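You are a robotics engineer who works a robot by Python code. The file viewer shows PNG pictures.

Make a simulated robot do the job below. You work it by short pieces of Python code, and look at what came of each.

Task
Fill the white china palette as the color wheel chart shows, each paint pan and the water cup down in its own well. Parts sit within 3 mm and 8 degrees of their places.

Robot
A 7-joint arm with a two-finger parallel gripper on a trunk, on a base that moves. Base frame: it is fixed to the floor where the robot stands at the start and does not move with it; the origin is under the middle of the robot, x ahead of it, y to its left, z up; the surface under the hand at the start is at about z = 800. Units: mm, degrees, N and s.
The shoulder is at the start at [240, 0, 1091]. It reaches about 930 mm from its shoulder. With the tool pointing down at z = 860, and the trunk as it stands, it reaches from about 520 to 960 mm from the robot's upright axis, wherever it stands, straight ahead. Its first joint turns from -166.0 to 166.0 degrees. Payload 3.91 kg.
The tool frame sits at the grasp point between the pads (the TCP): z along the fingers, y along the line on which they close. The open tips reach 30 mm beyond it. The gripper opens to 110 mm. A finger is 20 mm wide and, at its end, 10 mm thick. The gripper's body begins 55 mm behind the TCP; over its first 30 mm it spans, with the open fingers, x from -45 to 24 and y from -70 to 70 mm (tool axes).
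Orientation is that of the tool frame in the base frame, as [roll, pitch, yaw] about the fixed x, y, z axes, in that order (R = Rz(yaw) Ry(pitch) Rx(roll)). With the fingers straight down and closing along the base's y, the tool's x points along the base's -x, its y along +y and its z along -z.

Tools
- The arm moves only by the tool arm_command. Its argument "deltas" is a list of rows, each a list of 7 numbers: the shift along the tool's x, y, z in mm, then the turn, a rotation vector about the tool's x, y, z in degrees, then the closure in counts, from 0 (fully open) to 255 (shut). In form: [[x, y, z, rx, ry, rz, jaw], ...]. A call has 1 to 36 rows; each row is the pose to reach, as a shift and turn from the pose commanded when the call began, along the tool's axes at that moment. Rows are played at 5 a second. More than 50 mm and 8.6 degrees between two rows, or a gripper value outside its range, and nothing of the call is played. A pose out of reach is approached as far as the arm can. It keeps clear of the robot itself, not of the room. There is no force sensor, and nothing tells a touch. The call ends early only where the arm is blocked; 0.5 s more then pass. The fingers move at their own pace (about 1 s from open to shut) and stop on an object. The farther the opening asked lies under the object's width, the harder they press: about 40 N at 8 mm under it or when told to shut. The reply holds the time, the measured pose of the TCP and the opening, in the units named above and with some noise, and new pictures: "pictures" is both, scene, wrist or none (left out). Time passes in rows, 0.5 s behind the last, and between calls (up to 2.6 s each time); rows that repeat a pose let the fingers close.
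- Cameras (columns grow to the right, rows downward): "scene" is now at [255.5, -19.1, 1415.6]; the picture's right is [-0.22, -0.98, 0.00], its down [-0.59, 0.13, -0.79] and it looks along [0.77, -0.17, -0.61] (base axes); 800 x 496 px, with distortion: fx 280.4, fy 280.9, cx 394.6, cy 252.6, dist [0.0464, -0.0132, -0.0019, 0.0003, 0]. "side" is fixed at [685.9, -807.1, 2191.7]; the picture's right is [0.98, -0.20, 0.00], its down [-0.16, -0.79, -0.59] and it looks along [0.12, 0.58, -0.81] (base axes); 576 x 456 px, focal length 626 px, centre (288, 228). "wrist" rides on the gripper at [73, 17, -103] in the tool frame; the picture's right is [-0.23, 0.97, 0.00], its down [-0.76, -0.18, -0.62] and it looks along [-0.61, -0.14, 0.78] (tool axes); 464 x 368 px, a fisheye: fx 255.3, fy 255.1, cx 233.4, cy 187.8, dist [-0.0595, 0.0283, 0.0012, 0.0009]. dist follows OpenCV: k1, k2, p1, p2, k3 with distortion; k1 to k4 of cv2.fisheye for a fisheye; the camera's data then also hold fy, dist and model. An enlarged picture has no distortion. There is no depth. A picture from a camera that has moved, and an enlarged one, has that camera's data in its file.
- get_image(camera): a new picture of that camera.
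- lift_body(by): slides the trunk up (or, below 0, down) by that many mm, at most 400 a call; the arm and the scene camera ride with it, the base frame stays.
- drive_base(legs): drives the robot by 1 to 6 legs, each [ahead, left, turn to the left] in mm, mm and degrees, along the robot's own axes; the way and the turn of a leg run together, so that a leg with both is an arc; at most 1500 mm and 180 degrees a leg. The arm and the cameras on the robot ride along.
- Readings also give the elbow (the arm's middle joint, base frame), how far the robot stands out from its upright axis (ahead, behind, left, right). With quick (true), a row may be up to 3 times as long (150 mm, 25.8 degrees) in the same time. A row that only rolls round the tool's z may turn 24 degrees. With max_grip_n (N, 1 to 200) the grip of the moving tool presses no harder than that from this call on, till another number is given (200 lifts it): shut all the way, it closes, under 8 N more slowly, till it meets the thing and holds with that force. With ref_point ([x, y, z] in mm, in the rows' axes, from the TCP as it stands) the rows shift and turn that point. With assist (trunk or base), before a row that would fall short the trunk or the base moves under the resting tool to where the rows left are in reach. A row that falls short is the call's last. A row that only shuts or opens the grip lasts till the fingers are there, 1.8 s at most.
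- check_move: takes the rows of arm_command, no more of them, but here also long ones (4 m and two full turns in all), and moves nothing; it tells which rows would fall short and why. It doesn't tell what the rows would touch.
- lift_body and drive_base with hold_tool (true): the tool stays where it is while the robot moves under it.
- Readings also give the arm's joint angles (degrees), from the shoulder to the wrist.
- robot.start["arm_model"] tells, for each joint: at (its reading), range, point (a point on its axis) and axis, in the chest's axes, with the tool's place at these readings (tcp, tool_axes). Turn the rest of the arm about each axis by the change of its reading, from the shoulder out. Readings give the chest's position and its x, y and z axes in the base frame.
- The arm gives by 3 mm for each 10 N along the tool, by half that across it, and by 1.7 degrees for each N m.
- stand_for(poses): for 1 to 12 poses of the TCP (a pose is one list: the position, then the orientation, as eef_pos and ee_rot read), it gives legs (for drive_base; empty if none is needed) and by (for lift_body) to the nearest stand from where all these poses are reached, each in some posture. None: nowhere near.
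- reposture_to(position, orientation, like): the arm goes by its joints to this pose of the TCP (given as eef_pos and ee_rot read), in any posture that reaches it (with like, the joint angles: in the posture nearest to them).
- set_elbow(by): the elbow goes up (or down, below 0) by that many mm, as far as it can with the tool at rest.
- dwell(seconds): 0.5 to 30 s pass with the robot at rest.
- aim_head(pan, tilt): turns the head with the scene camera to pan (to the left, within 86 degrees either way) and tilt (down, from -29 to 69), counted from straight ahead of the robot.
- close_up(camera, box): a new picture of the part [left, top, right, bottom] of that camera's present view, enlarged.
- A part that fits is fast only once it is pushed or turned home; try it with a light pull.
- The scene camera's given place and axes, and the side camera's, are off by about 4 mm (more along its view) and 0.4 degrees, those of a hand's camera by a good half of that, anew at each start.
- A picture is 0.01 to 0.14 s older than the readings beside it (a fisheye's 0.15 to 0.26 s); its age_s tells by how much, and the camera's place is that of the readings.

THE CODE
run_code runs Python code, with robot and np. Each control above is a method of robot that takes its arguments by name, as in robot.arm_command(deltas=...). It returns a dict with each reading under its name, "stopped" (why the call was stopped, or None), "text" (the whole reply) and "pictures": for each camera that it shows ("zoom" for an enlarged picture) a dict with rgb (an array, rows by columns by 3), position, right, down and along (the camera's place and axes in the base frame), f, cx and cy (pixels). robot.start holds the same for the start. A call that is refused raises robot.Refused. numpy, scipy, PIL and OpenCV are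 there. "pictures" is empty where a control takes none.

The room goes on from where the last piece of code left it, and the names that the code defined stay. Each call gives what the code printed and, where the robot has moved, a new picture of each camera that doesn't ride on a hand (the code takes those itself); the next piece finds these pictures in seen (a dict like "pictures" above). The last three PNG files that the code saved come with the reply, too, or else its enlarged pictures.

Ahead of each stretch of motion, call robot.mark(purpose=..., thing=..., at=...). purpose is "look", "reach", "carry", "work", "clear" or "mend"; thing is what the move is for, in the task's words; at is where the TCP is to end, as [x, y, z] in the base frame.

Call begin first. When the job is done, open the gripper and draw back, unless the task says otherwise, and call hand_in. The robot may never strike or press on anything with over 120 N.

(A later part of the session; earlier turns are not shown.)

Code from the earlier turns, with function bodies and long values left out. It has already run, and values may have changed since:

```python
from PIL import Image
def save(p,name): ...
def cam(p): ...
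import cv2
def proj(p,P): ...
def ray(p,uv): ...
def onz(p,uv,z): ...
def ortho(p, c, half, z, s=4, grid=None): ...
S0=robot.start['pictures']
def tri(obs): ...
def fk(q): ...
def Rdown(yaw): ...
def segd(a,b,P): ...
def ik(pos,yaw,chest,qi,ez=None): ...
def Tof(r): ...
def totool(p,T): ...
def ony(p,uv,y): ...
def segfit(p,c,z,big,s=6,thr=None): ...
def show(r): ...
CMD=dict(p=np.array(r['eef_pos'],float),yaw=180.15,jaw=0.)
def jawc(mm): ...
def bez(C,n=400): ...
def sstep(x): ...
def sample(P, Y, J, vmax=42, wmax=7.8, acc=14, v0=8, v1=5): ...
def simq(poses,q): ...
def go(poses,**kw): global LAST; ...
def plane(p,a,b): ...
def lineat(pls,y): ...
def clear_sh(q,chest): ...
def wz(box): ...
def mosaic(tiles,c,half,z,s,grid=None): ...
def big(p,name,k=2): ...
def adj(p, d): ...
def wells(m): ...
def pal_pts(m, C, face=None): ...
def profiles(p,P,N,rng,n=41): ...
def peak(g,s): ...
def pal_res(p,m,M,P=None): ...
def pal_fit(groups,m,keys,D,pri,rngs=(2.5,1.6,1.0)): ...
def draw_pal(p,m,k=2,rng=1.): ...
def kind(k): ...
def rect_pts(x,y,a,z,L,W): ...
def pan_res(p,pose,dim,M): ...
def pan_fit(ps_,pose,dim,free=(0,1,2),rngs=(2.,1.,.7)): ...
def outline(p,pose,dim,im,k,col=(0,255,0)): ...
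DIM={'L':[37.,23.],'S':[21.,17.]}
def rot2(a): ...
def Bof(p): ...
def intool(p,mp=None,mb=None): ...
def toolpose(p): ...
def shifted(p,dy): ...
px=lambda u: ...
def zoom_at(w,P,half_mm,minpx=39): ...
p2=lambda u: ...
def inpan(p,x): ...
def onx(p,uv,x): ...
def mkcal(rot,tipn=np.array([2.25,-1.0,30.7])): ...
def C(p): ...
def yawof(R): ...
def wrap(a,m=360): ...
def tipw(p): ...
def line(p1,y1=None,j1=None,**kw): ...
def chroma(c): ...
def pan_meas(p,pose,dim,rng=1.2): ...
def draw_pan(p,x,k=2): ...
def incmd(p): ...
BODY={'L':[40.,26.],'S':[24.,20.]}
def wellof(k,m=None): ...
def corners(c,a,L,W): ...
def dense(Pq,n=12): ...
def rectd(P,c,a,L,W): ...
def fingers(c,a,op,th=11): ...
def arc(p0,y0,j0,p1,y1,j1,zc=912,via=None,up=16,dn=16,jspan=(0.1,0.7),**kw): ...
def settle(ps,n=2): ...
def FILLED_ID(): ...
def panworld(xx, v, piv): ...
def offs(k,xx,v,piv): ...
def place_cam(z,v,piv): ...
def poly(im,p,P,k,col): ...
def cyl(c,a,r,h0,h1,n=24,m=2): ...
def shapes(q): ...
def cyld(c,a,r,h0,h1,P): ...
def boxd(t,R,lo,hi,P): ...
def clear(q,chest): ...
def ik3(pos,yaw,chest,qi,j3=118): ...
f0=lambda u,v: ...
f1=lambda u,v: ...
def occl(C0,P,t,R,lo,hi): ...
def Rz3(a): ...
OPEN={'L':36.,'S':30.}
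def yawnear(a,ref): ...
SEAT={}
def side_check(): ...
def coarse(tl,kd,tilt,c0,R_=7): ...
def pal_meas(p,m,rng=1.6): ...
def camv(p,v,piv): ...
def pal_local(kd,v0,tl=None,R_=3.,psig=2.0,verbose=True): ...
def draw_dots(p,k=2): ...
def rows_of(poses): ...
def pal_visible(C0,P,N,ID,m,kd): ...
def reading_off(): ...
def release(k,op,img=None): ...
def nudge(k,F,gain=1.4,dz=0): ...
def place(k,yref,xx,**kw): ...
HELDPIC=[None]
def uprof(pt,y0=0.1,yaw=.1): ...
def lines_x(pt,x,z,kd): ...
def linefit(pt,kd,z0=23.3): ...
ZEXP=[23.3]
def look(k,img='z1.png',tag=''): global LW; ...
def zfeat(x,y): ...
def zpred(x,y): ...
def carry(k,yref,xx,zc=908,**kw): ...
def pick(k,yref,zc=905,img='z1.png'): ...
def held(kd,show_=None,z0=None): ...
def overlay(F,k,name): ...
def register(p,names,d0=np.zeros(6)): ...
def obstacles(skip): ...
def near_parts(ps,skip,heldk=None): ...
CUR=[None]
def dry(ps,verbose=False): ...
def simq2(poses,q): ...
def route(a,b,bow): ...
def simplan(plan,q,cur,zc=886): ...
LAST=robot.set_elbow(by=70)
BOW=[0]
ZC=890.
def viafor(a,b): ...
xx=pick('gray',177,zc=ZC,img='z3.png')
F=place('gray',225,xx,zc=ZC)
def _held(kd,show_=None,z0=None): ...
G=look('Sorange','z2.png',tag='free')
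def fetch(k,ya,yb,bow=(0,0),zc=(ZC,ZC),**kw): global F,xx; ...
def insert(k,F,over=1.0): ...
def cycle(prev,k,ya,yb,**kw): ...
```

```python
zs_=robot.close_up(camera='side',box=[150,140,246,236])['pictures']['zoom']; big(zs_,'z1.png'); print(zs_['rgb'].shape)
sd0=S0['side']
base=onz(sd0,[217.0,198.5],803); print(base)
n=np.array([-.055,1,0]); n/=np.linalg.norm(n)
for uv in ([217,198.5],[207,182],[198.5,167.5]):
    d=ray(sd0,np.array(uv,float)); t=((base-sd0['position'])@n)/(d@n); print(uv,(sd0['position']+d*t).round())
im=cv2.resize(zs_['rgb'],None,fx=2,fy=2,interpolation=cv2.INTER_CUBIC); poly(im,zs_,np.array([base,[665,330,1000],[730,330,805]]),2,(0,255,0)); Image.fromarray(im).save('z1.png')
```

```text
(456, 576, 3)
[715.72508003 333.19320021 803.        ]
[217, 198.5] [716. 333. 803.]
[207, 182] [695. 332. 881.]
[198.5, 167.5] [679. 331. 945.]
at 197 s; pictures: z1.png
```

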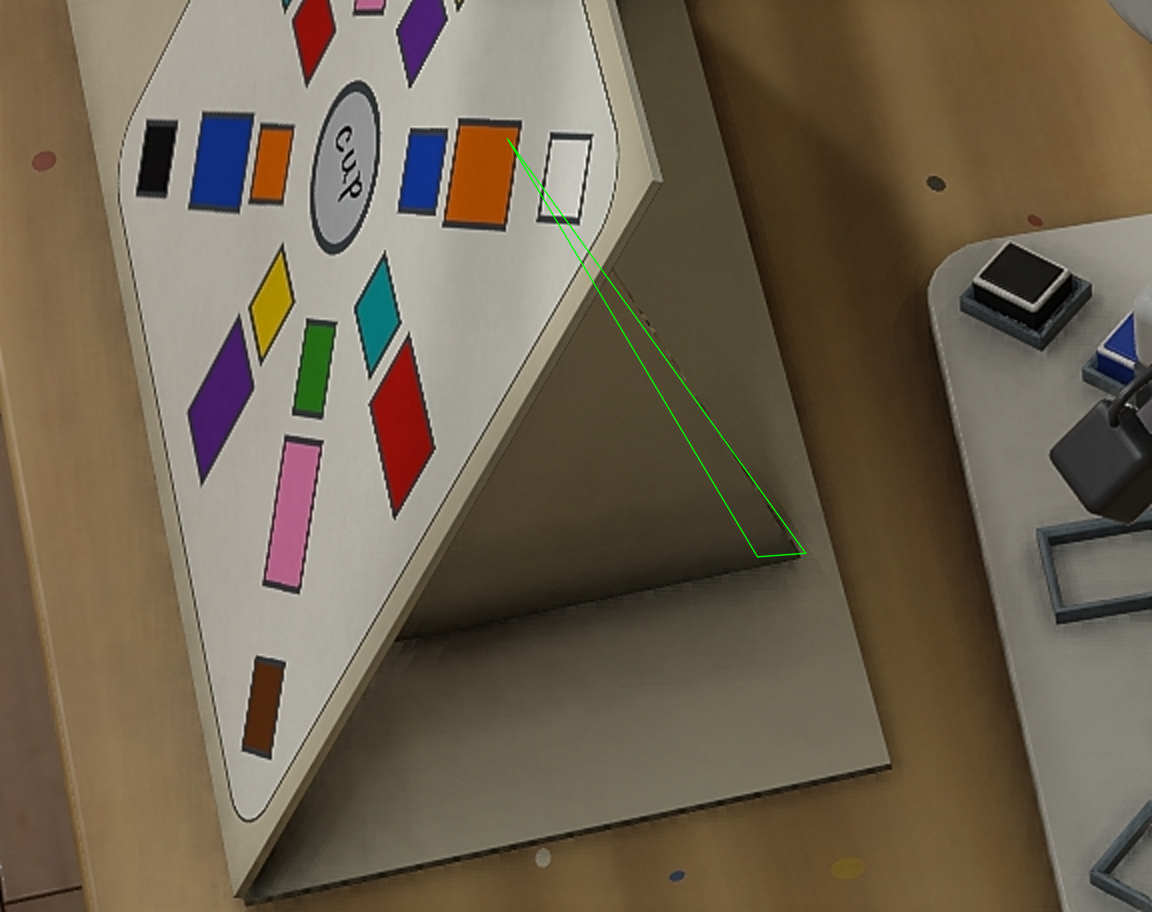

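```python
cycle('Sgreen','Lpurple',262,180)
```

```text
n 1 stop None t 197.4 err [-1.4  1.6 -0.4] rot [-180.0, 0.2, -134.6] cmdyaw 225.5 open 29.3 q [-46. 100. 114. 108.  88.  64.  75.] elb [689.1, 522.8, 1208.7] ch [316.7, 289.7, 1159.1] clr 63.0
  palette: hand off [-1.13 -0.2   0.65  0.06 -0.16 -0.16] n 244 score 0.5 base 0.19 2nd 0.83
  held [ 0.73  0.11 -0.11 23.7 ] 36 0.74 | to go [ 0.16 -0.12 -0.26] -0.02 | readings [-1.3  1.  -0.8] [ 0.11 -0.15 -0.1 ]
dry: n 13 chart 64.0 shelf 122 qend [ -4.  96. 113.  96.  85.  67.   8.] every row is in reach
  parts (np.float64(4.6), array([887., 263., 849.]))
n 14 stop None t 200.4 err [2.2 2.3 0.3] rot [-179.8, 0.4, -97.6] cmdyaw 262.2 open 35.3 q [ -4.  96. 113.  95.  86.  67.   8.] elb [776.9, 283.5, 1186.6] ch [316.7, 289.7, 1159.1] clr 63.0
  before closing [ 2.3  1.6 -0.5] dz 0.1
n 1 stop None t 201.5 err [2.2 2.2 0.2] rot [-179.8, 0.4, -97.6] cmdyaw 262.2 open 24.9 q [ -4.  96. 113.  95.  86.  67.   8.] elb [776.9, 283.5, 1186.6] ch [316.7, 289.7, 1159.1] clr 63.0
  held Lpurple [ 1.01  0.1   0.1  22.54] n 36 0.7 expected z 23.1
dry: n 18 chart 42.0 shelf 122 qend [-56. 103. 114. 120.  91.  63. 118.] every row is in reach
  parts (np.float64(11.0), array([816., -50., 856.]))
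n 18 stop None t 205.2 err [-1.3  0.7  0.3] rot [179.7, 0.0, -179.2] cmdyaw 180.4 open 24.9 q [-56. 103. 115. 120.  91.  63. 118.] elb [641.2, 566.8, 1228.6] ch [317.2, 289.5, 1160.0] clr 43.0
  palette: hand off [-0.14  0.52  0.42  0.28 -0.1   0.27] n 146 score 0.5 base 0.2 2nd 0.72
  held [ 0.98  0.1   0.1  22.54] 36 0.68 | to go [ 0.12 -0.1  -9.11] -0.12 | readings [-0.5  1.2 -0. ] [ 0.26 -0.05  0.36]
n 5 stop None t 206.3 err [-1.2  1.4  1.9] rot [179.8, 0.1, -179.6] cmdyaw 180.3 open 24.9 q [-55. 102. 116. 119.  92.  62. 118.] elb [644.9, 561.9, 1222.1] ch [317.2, 289.5, 1160.0] clr 39.0
  palette: hand off [-0.52  0.63  1.21  0.26 -0.12 -0.09] n 142 score 0.49 base 0.21 2nd 0.68
  held [ 0.92  0.1   0.1  22.65] 36 0.72 | to go [ 0.37 -0.32  0.06] 0.32 | readings [-0.7  0.9  1. ] [ 0.21 -0.05 -0.02]
  with the hover pose of the pan: [ 0.44 -0.32 -0.05]
at 206 s; pictures: scene, side, z2.png, z3.png, z1.png
```

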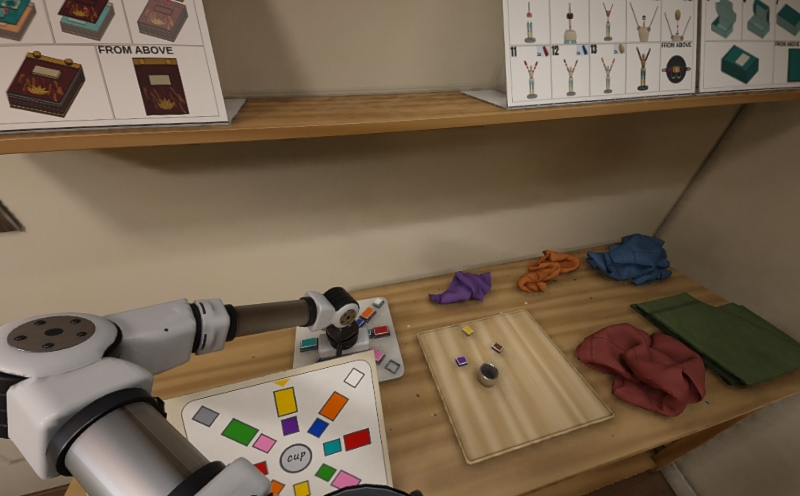

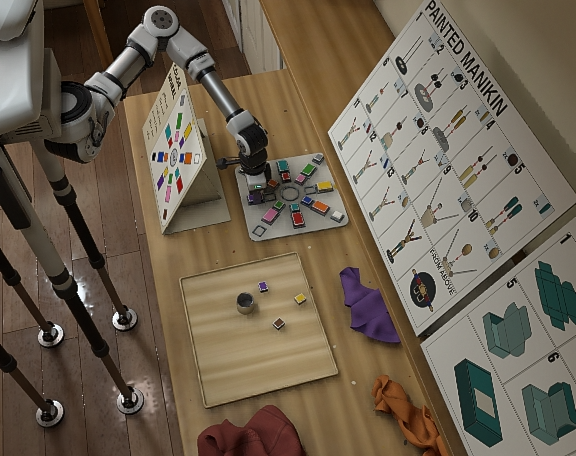

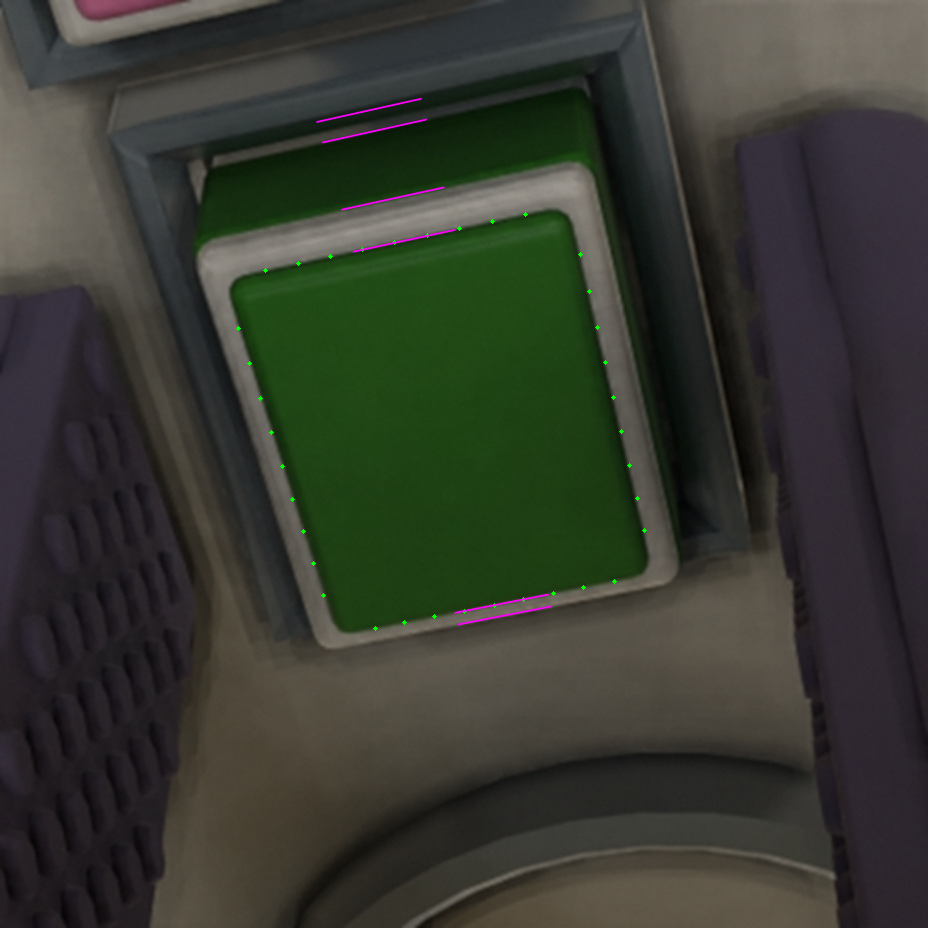

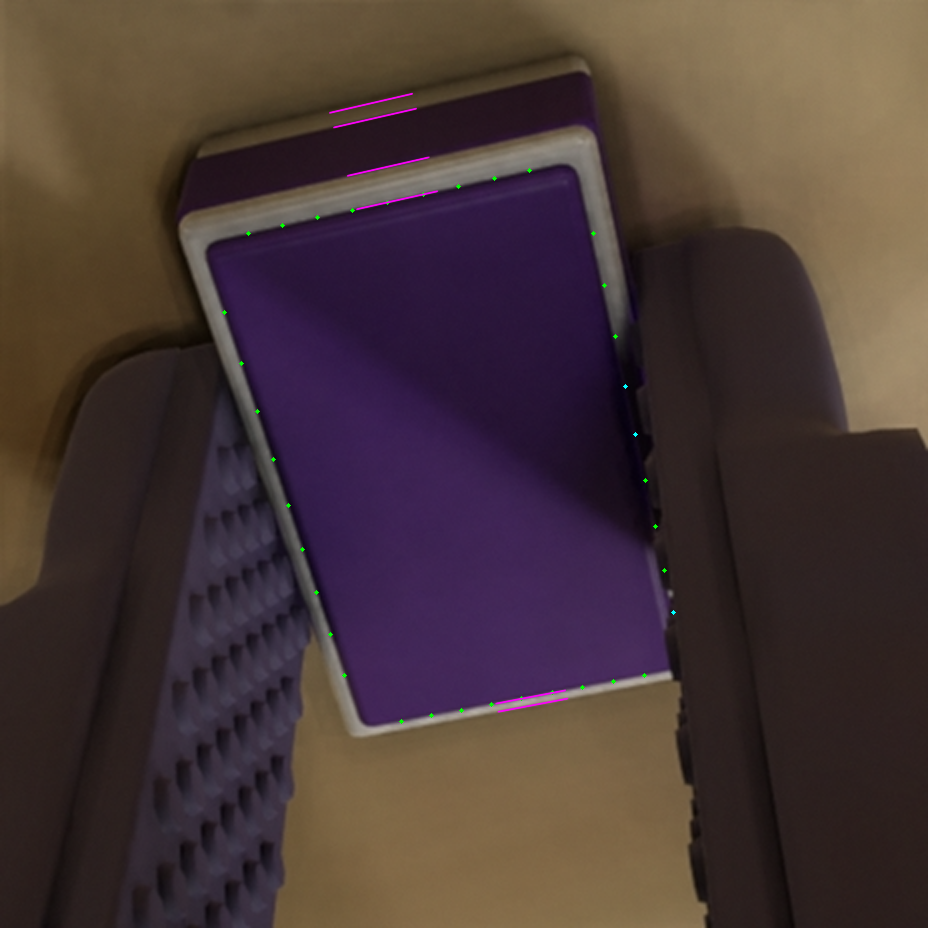

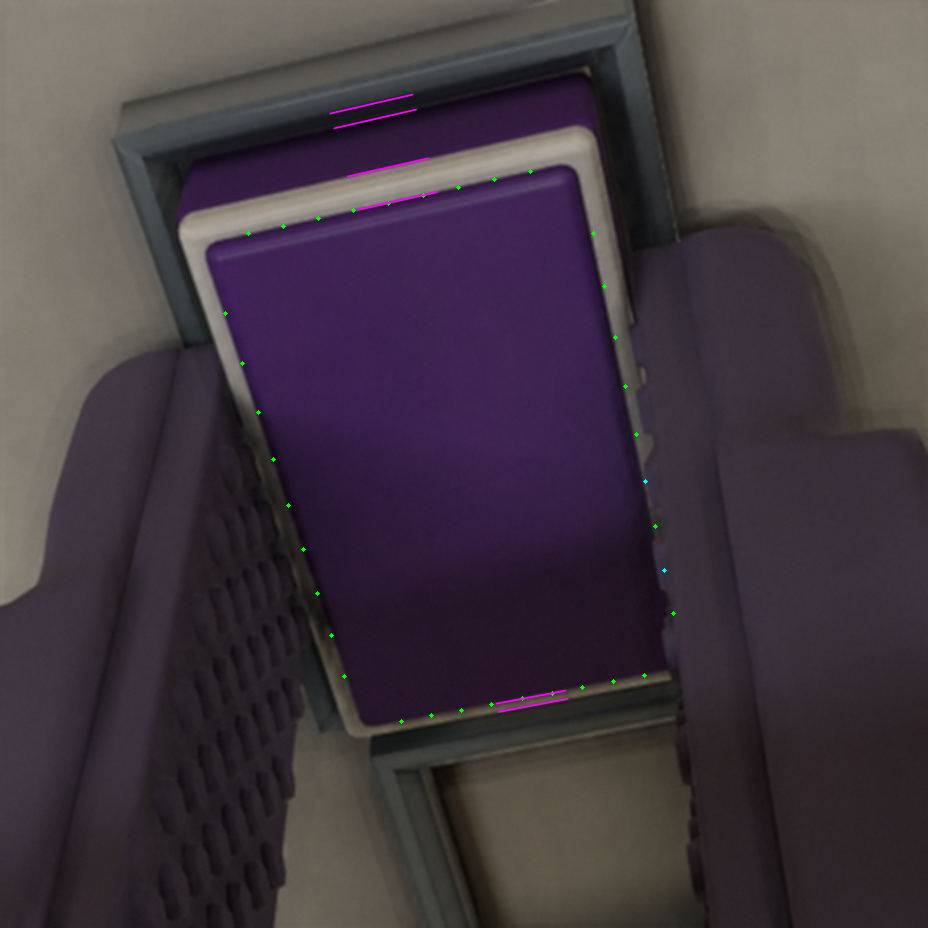

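```python
cycle('Lpurple','Syellow',205,180)
```

```text
n 1 stop None t 207.3 err [-0.7  1.3  1.4] rot [179.9, 0.1, -179.6] cmdyaw 180.3 open 35.3 q [-55. 102. 116. 119.  92.  62. 118.] elb [644.9, 561.9, 1222.1] ch [317.2, 289.4, 1160.0] clr 39.0
  palette: hand off [-0.61  0.59  0.12  0.24 -0.08 -0.08] n 165 score 0.5 base 0.23 2nd 0.7
  held [ 1.11  0.12 -0.15 21.25] 36 0.71 | to go [ 0.65 -0.31 -0.25] 0.07 | readings [-0.6  0.4  0.6] [ 0.18 -0.03 -0.03]
dry: n 13 chart 44.0 shelf 128 qend [ -4.  94. 111.  85.  84.  70.  77.] every row is in reach
  parts (np.float64(28.2), array([829., 295., 868.]))
n 14 stop None t 210.2 err [1.1 0.7 0.8] rot [179.9, 0.1, -155.0] cmdyaw 204.8 open 30.2 q [ -4.  94. 111.  85.  84.  70.  76.] elb [779.1, 282.5, 1173.8] ch [317.2, 289.4, 1160.0] clr 50.0
  before closing [0.7 0.9 0.5] dz -1.2
n 1 stop None t 211.4 err [1.1 0.7 1. ] rot [179.9, 0.1, -155.0] cmdyaw 204.8 open 19.0 q [ -4.  94. 111.  85.  84.  70.  76.] elb [777.7, 283.9, 1174.9] ch [317.2, 289.5, 1160.0] clr 50.0
  held Syellow [ 1.25  0.1   0.1  25.63] n 36 0.61 expected z 24.6
dry: n 15 chart 55.0 shelf 130 qend [-53. 101. 113. 112.  88.  65. 123.] every row is in reach
  parts (np.float64(9.5), array([870., 302., 857.]))
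n 15 stop None t 214.5 err [-0.5  1.5  1.9] rot [179.7, 0.0, -179.3] cmdyaw 180.4 open 18.9 q [-53. 101. 113. 112.  88.  65. 123.] elb [655.9, 551.9, 1215.7] ch [317.2, 289.5, 1160.0] clr 57.0
  palette: hand off [-1.51 -0.78  0.29  0.2   0.14  0.29] n 199 score 0.5 base 0.19 2nd 0.8
  held [ 1.21  0.1   0.1  25.73] 36 0.61 | to go [ 1.47  1.19 -9.12] -0.14 | readings [-0.5  1.6 -0. ] [0.22 0.05 0.32]
n 6 stop None t 215.9 err [0.6 1.5 0.5] rot [179.7, -0.1, -179.5] cmdyaw 180.3 open 19.1 q [-52. 100. 114. 111.  89.  65. 123.] elb [659.5, 552.8, 1209.2] ch [316.9, 289.5, 1160.1] clr 52.0
  palette: hand off [-0.71  0.07  1.93  0.27  0.01  0.03] n 187 score 0.5 base 0.21 2nd 0.9
  held [ 1.25  0.1   0.1  25.67] 36 0.61 | to go [-0.16 -0.54 -0.39] 0.21 | readings [0.4 1.2 0.4] [0.27 0.11 0.17]
  with the hover pose of the pan: [-0.2  -0.54 -0.33]
at 216 s; pictures: scene, side, z2.png, z3.png, z1.png
```

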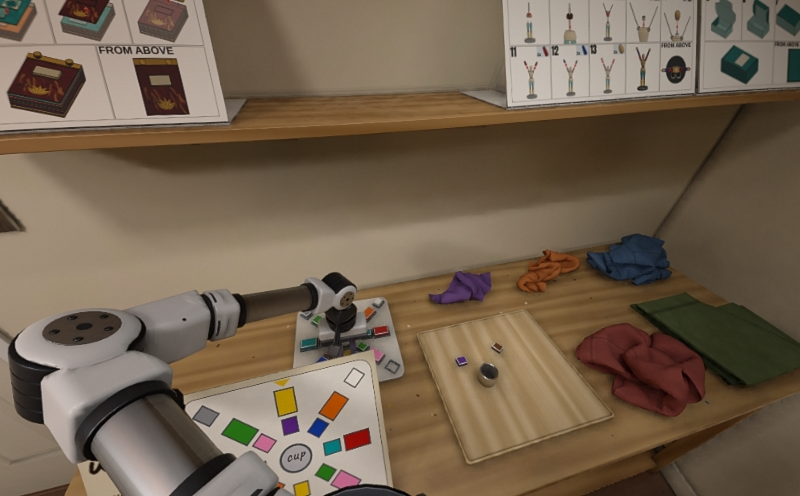

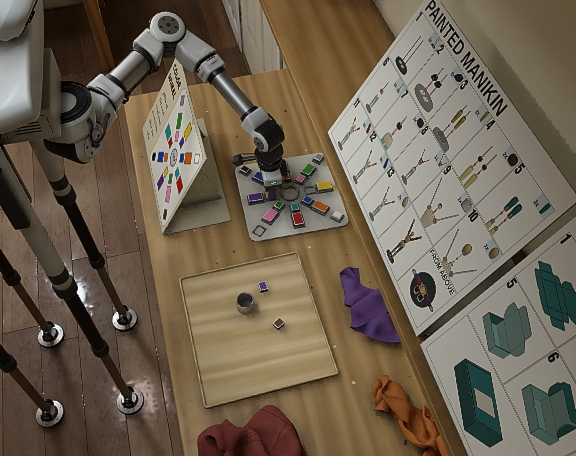

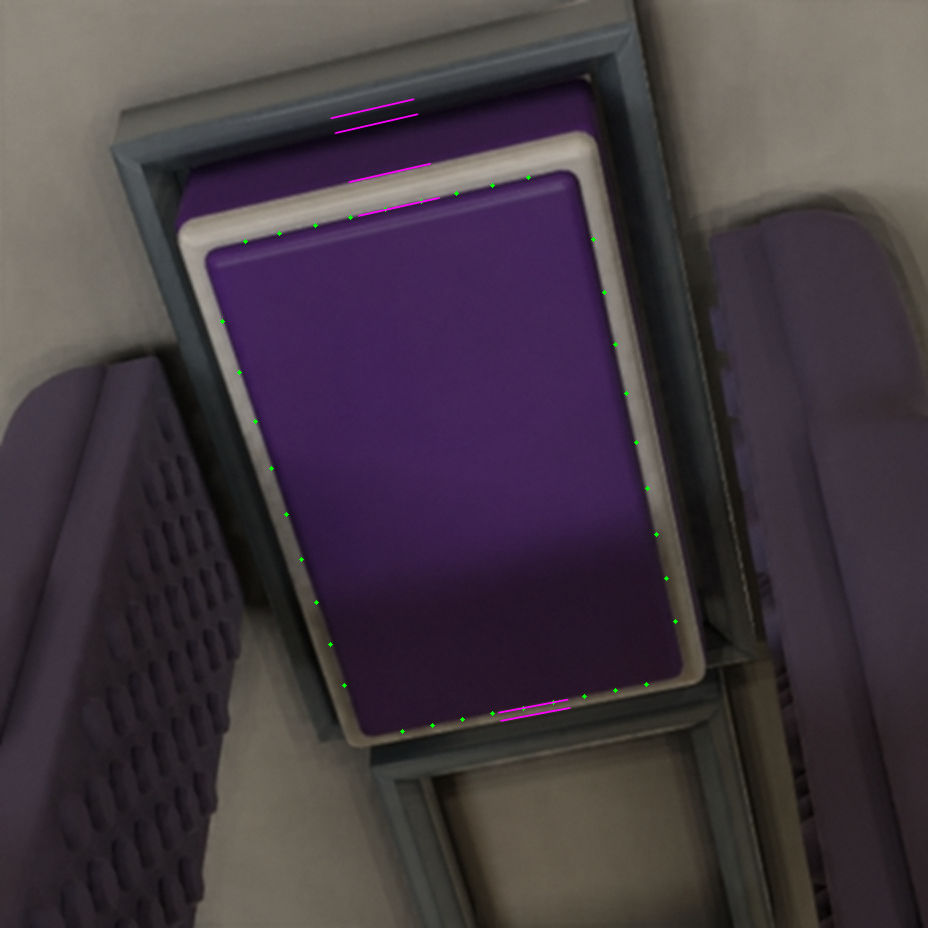

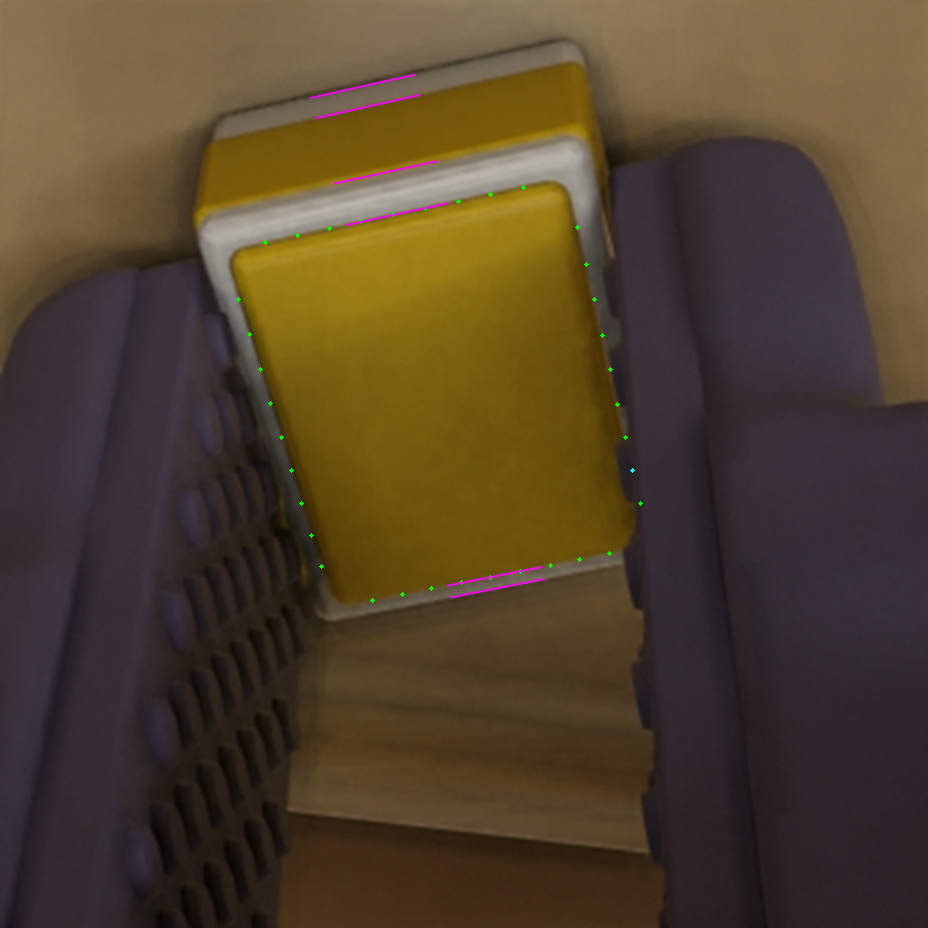

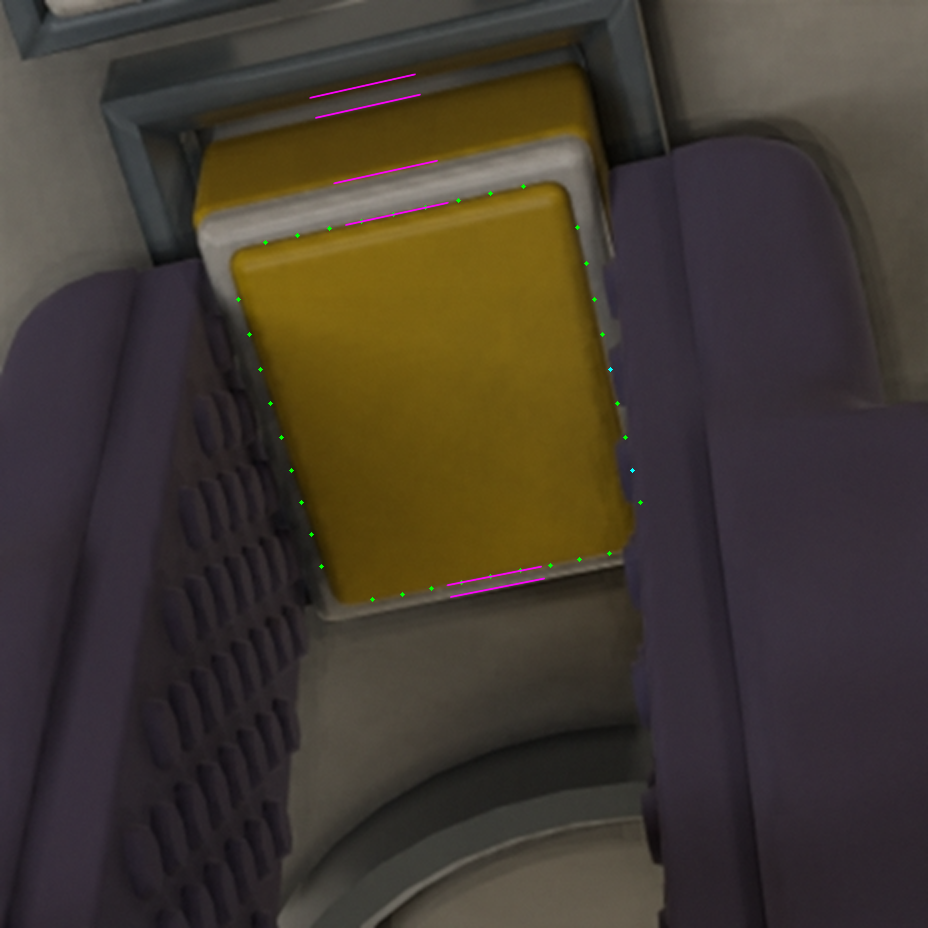

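```python
import inspect
G=release('Syellow',26,'z2.png'); print(G['d'],G['da'],LAST['opening'])
```

```text
n 1 stop None t 216.7 err [0.2 1.3 0.3] rot [179.9, 0.1, -179.5] cmdyaw 180.3 open 26.0 q [-52. 100. 114. 111.  89.  64. 123.] elb [660.7, 553.9, 1208.3] ch [317.1, 289.5, 1160.0] clr 52.0
  palette: hand off [ 0.72 -0.36  0.63  0.17 -0.11  0.11] n 196 score 0.55 base 0.21 2nd 0.95
  held [ 2.64  0.5  -0.15 24.35] 36 0.63 | to go [-0.19 -0.5  -0.41] -0.12 | readings [ 0.4  1.3 -0.1] [ 0.16 -0.12  0.17]
[-0.18754333 -0.50374358 -0.40980563] -0.117984203876631 26.0
at 217 s; pictures: scene, side, z2.png
```

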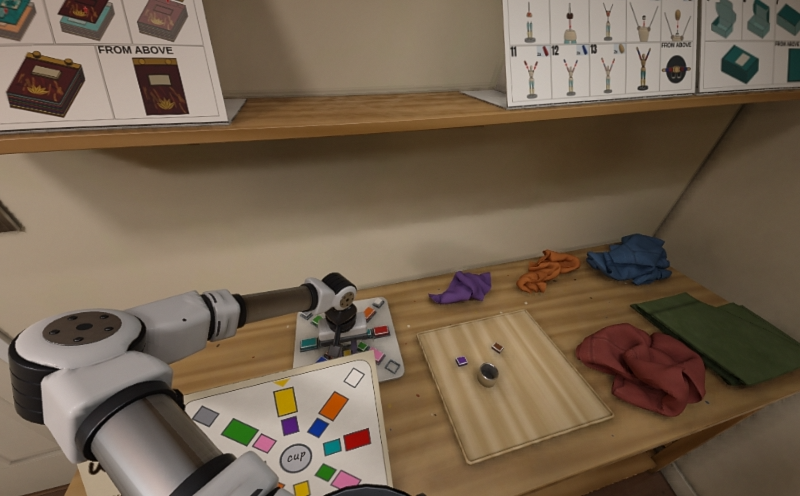

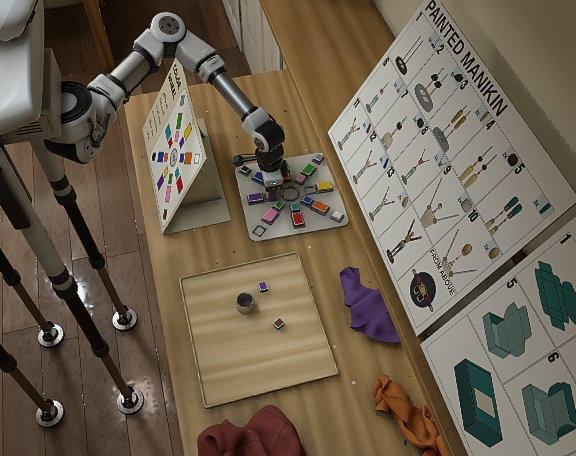

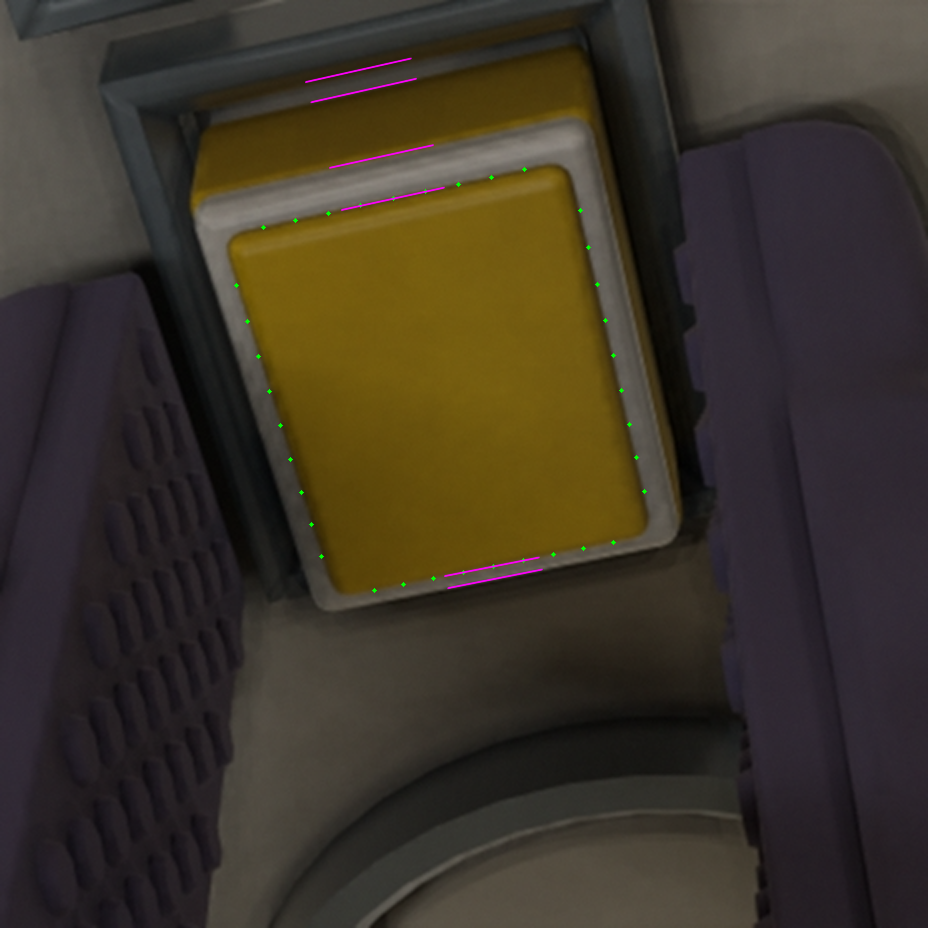

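```python
fetch('brown',213,225)
if 'd' in F: overlay(F,'brown','z1.png')
```

```text
dry: n 15 chart 49.0 shelf 128 qend [  2.  94. 110.  89.  86.  70.  58.] every row is in reach
  parts (np.float64(5.5), array([871., 303., 853.]))
n 16 stop None t 220.0 err [-0.1  0.   0.2] rot [179.8, 0.2, -147.1] cmdyaw 212.9 open 29.2 q [  3.  93. 110.  88.  86.  70.  58.] elb [776.0, 239.4, 1173.0] ch [317.3, 289.4, 1160.0] clr 47.0
  before closing [ 0.3 -0.4  0.4] dz -1.0
n 1 stop None t 221.0 err [-0.2  0.1  0.3] rot [179.9, 0.2, -147.1] cmdyaw 212.9 open 19.2 q [  3.  93. 110.  88.  86.  70.  58.] elb [776.0, 239.4, 1173.0] ch [317.2, 289.5, 1160.0] clr 47.0
  held brown [ 0.39  0.1   0.1  24.36] n 36 0.72 expected z 24.4
dry: n 14 chart 53.0 shelf 126 qend [-41. 102. 114. 120.  91.  64.  58.] every row is in reach
  parts (np.float64(22.9), array([817., 192., 856.]))
n 14 stop None t 223.9 err [-0.5  0.9  2.2] rot [179.9, 0.4, -134.5] cmdyaw 225.4 open 19.2 q [-40. 103. 114. 120.  91.  63.  58.] elb [709.0, 494.6, 1227.5] ch [317.2, 289.5, 1159.6] clr 59.0
  palette: hand off [-0.29 -1.51  1.39  0.4  -0.22 -0.06] n 37 score 0.5 base 0.17 2nd 0.94
  held [ 0.46  0.1   0.1  24.19] 36 0.75 | to go [  0.34   1.98 -10.51] 0.21 | readings [-0.3  0.1  1.4] [ 0.39 -0.21  0.01]
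n 6 stop None t 225.2 err [ 0.8 -1.   3. ] rot [179.9, 0.3, -134.5] cmdyaw 225.5 open 19.2 q [-40. 102. 115. 119.  92.  63.  58.] elb [710.3, 492.9, 1219.3] ch [316.9, 289.6, 1159.8] clr 58.0
  palette: hand off [ 1.11 -2.43  2.37  0.36 -0.18 -0.07] n 23 score 0.57 base 0.2 2nd 0.93
  held [ 0.48  0.1   0.1  24.16] 36 0.75 | to go [-1.27  1.53  0.28] 0.08 | readings [ 0.9 -1.2  1.9] [ 0.34 -0.19 -0.08]
  with the hover pose of the pan: [-1.28  1.52  0.31]
at 225 s; pictures: scene, side, z3.png, z1.png
```

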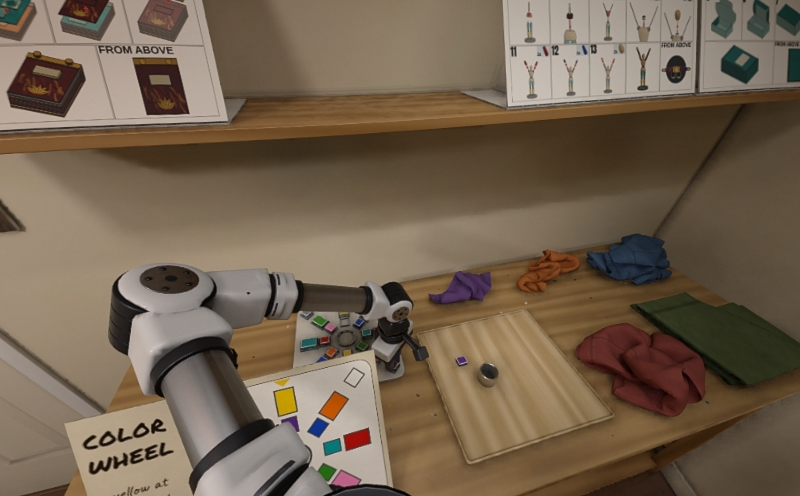

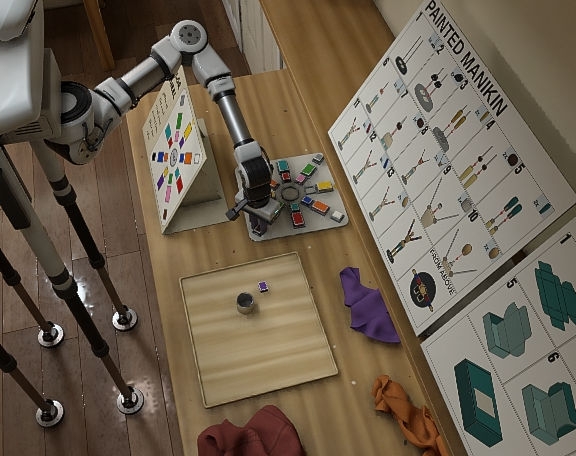

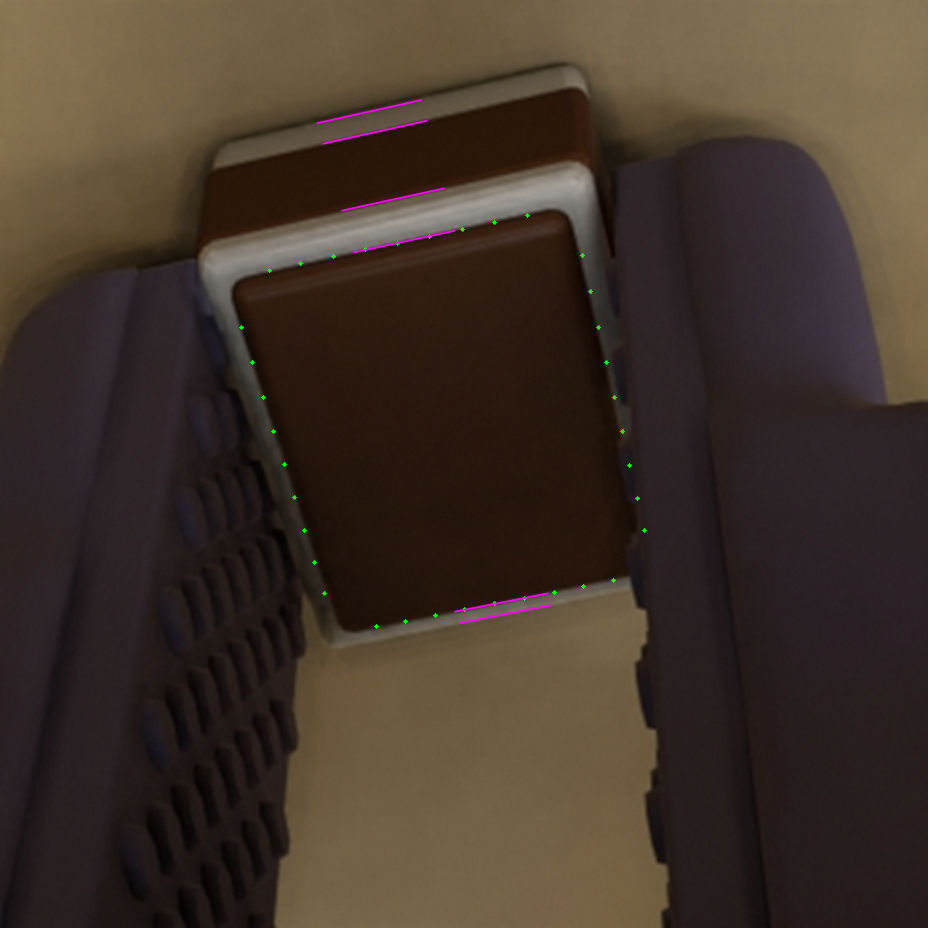

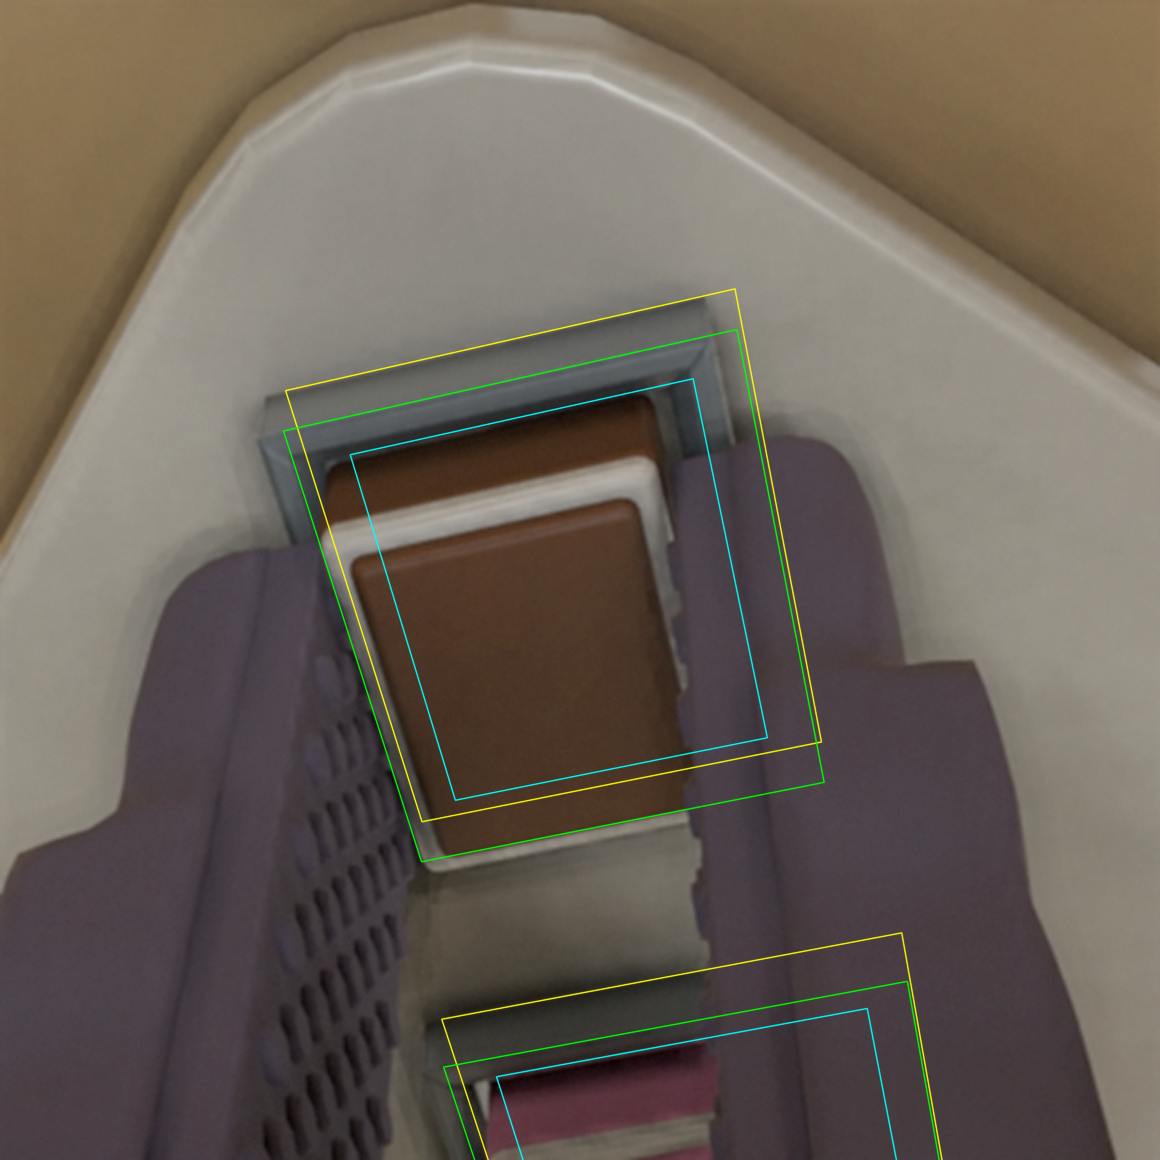

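```python
G=release('brown',29,'z2.png'); print(G['d'],G['da'],LAST['opening']); overlay(G,'brown','z1.png')
```

```text
n 1 stop None t 226.0 err [-0.2  1.5  0.6] rot [179.9, 0.3, -134.5] cmdyaw 225.5 open 29.1 q [-40. 102. 116. 119.  92.  62.  58.] elb [710.6, 494.0, 1217.6] ch [317.1, 289.4, 1159.6] clr 58.0
  palette: hand off [ 1.16 -1.71  0.55  0.3  -0.17 -0.05] n 27 score 0.51 base 0.17 2nd 0.95
  held [ 1.07 -0.22 -0.44 22.03] 36 0.74 | to go [-1.12  1.47 -0.02] -0.48 | readings [0.1 0.6 0.4] [ 0.3  -0.18 -0.04]
[-1.1246635   1.47482757 -0.01911941] -0.48188582308199557 29.1
at 226 s; pictures: scene, side, z2.png, z1.png
```

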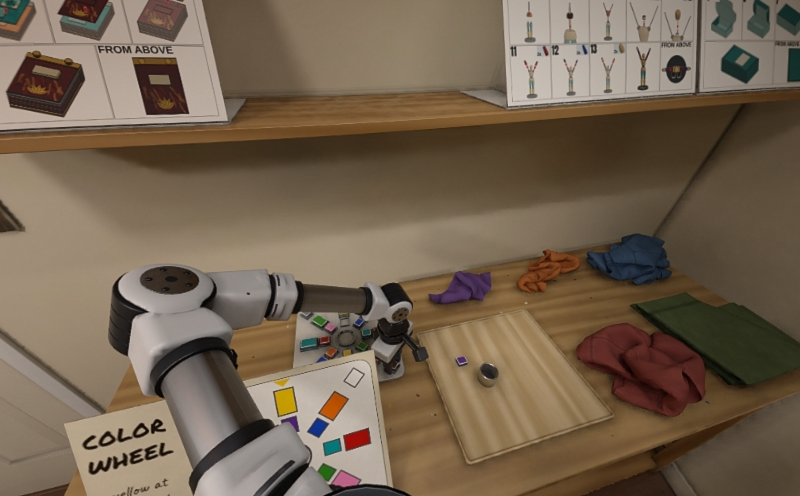

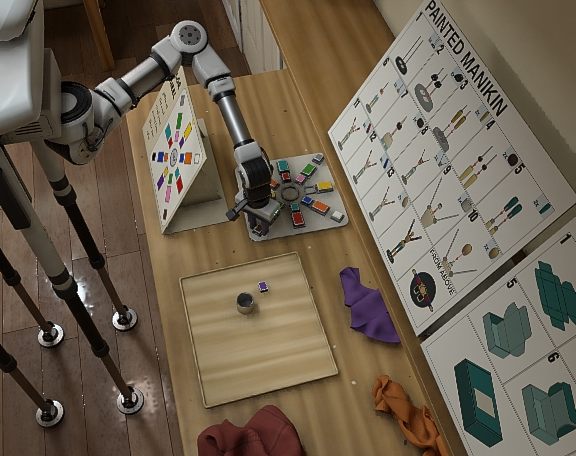

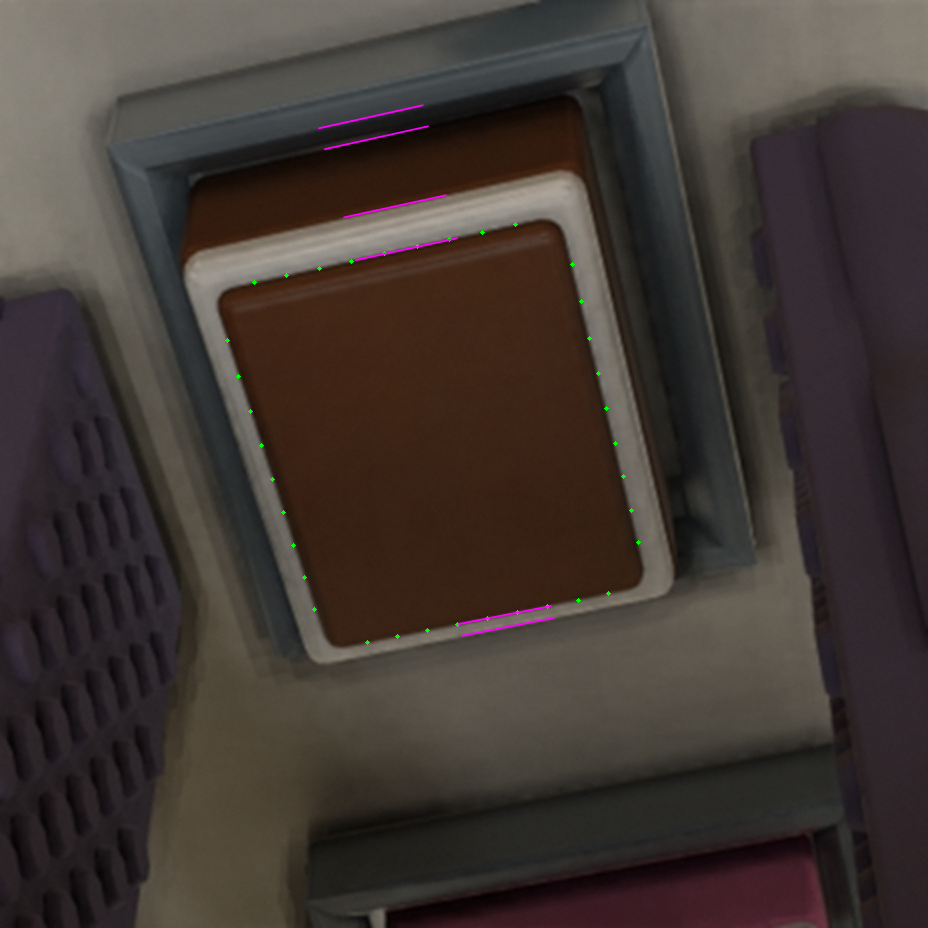

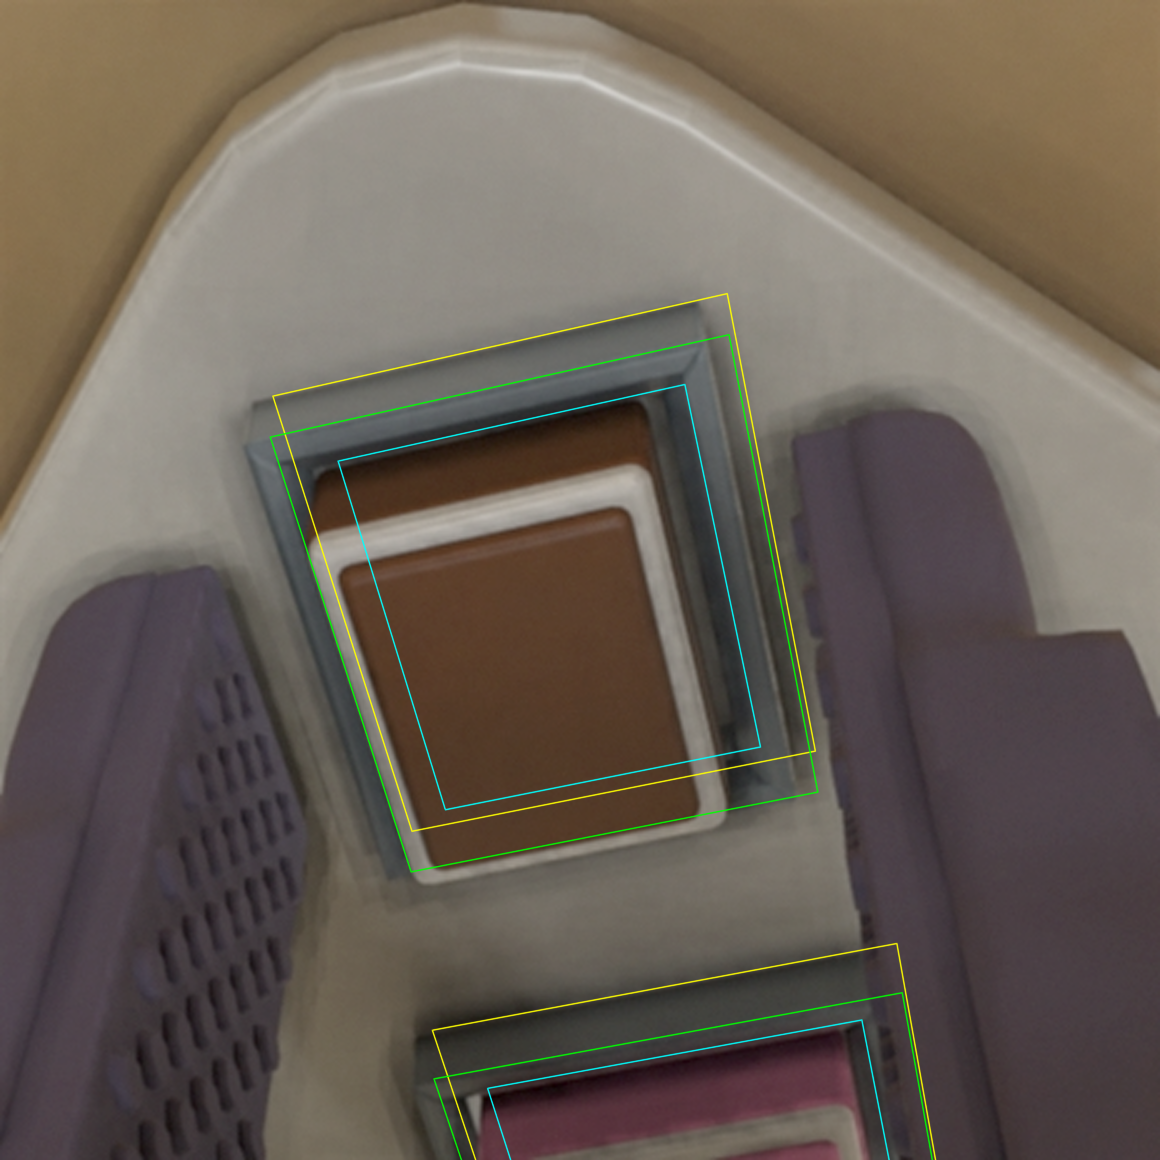

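```python
fetch('Spurple',274,360)
if 'd' in F: overlay(F,'Spurple','z1.png')
```

```text
dry: n 11 chart 60.0 shelf 120 qend [-13.  99. 114. 108.  89.  65.  -7.] every row is in reach
  parts (np.float64(18.7), array([795.,  14., 845.]))
n 12 stop None t 228.7 err [ 0.8 -1.  -1.4] rot [-179.8, 0.6, -85.6] cmdyaw 274.5 open 29.1 q [-13.  98. 114. 107.  89.  65.  -7.] elb [773.2, 341.3, 1197.9] ch [317.2, 289.5, 1159.6] clr 73.0
  before closing [ 1.5 -1.3 -1.5] dz 1.5
n 2 stop None t 229.7 err [1.7 0.4 0.4] rot [-179.9, 0.2, -85.5] cmdyaw 274.5 open 19.2 q [-13.  98. 114. 108.  89.  65.  -7.] elb [774.4, 340.2, 1201.6] ch [317.2, 289.5, 1159.6] clr 74.0
  held Spurple [-0.5   0.1   0.1  23.08] n 36 0.71 expected z 23.8
dry: n 18 chart 64.0 shelf 119 qend [-39. 100. 117.  86.  77.  65. -41.] every row is in reach
  parts (np.float64(8.5), array([985., 303., 855.]))
n 18 stop None t 233.4 err [-0.8  1.   1.9] rot [-179.5, -0.4, 0.4] cmdyaw 360.4 open 19.1 q [-39. 100. 117.  86.  77.  64. -42.] elb [715.1, 491.5, 1210.5] ch [317.2, 289.5, 1159.6] clr 65.0
  palette: hand off [-1.31 -0.82  1.06  0.51 -0.39 -0.12] n 145 score 0.4 base 0.24 2nd 0.88
  held [-0.39  0.1   0.1  22.88] 36 0.68 | to go [  1.22   1.25 -10.69] 0.27 | readings [-0.5  0.7  1.6] [ 0.52 -0.42 -0.07]
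n 6 stop None t 234.7 err [0.  0.9 2.4] rot [-179.9, -0.3, 0.6] cmdyaw 360.6 open 19.1 q [-39.  99. 117.  85.  78.  64. -41.] elb [712.0, 491.3, 1202.8] ch [317.0, 289.3, 1159.7] clr 58.0
  palette: hand off [-0.04  0.02  2.49  0.14 -0.35  0.  ] n 139 score 0.39 base 0.22 2nd 0.94
  held [-0.5   0.1   0.1  23.07] 36 0.64 | to go [-0.64 -0.53 -0.16] -0.04 | readings [0.3 1.6 2.3] [ 0.12 -0.34  0.01]
  with the hover pose of the pan: [-0.75 -0.53 -0.35]
at 235 s; pictures: scene, side, z3.png, z1.png
```

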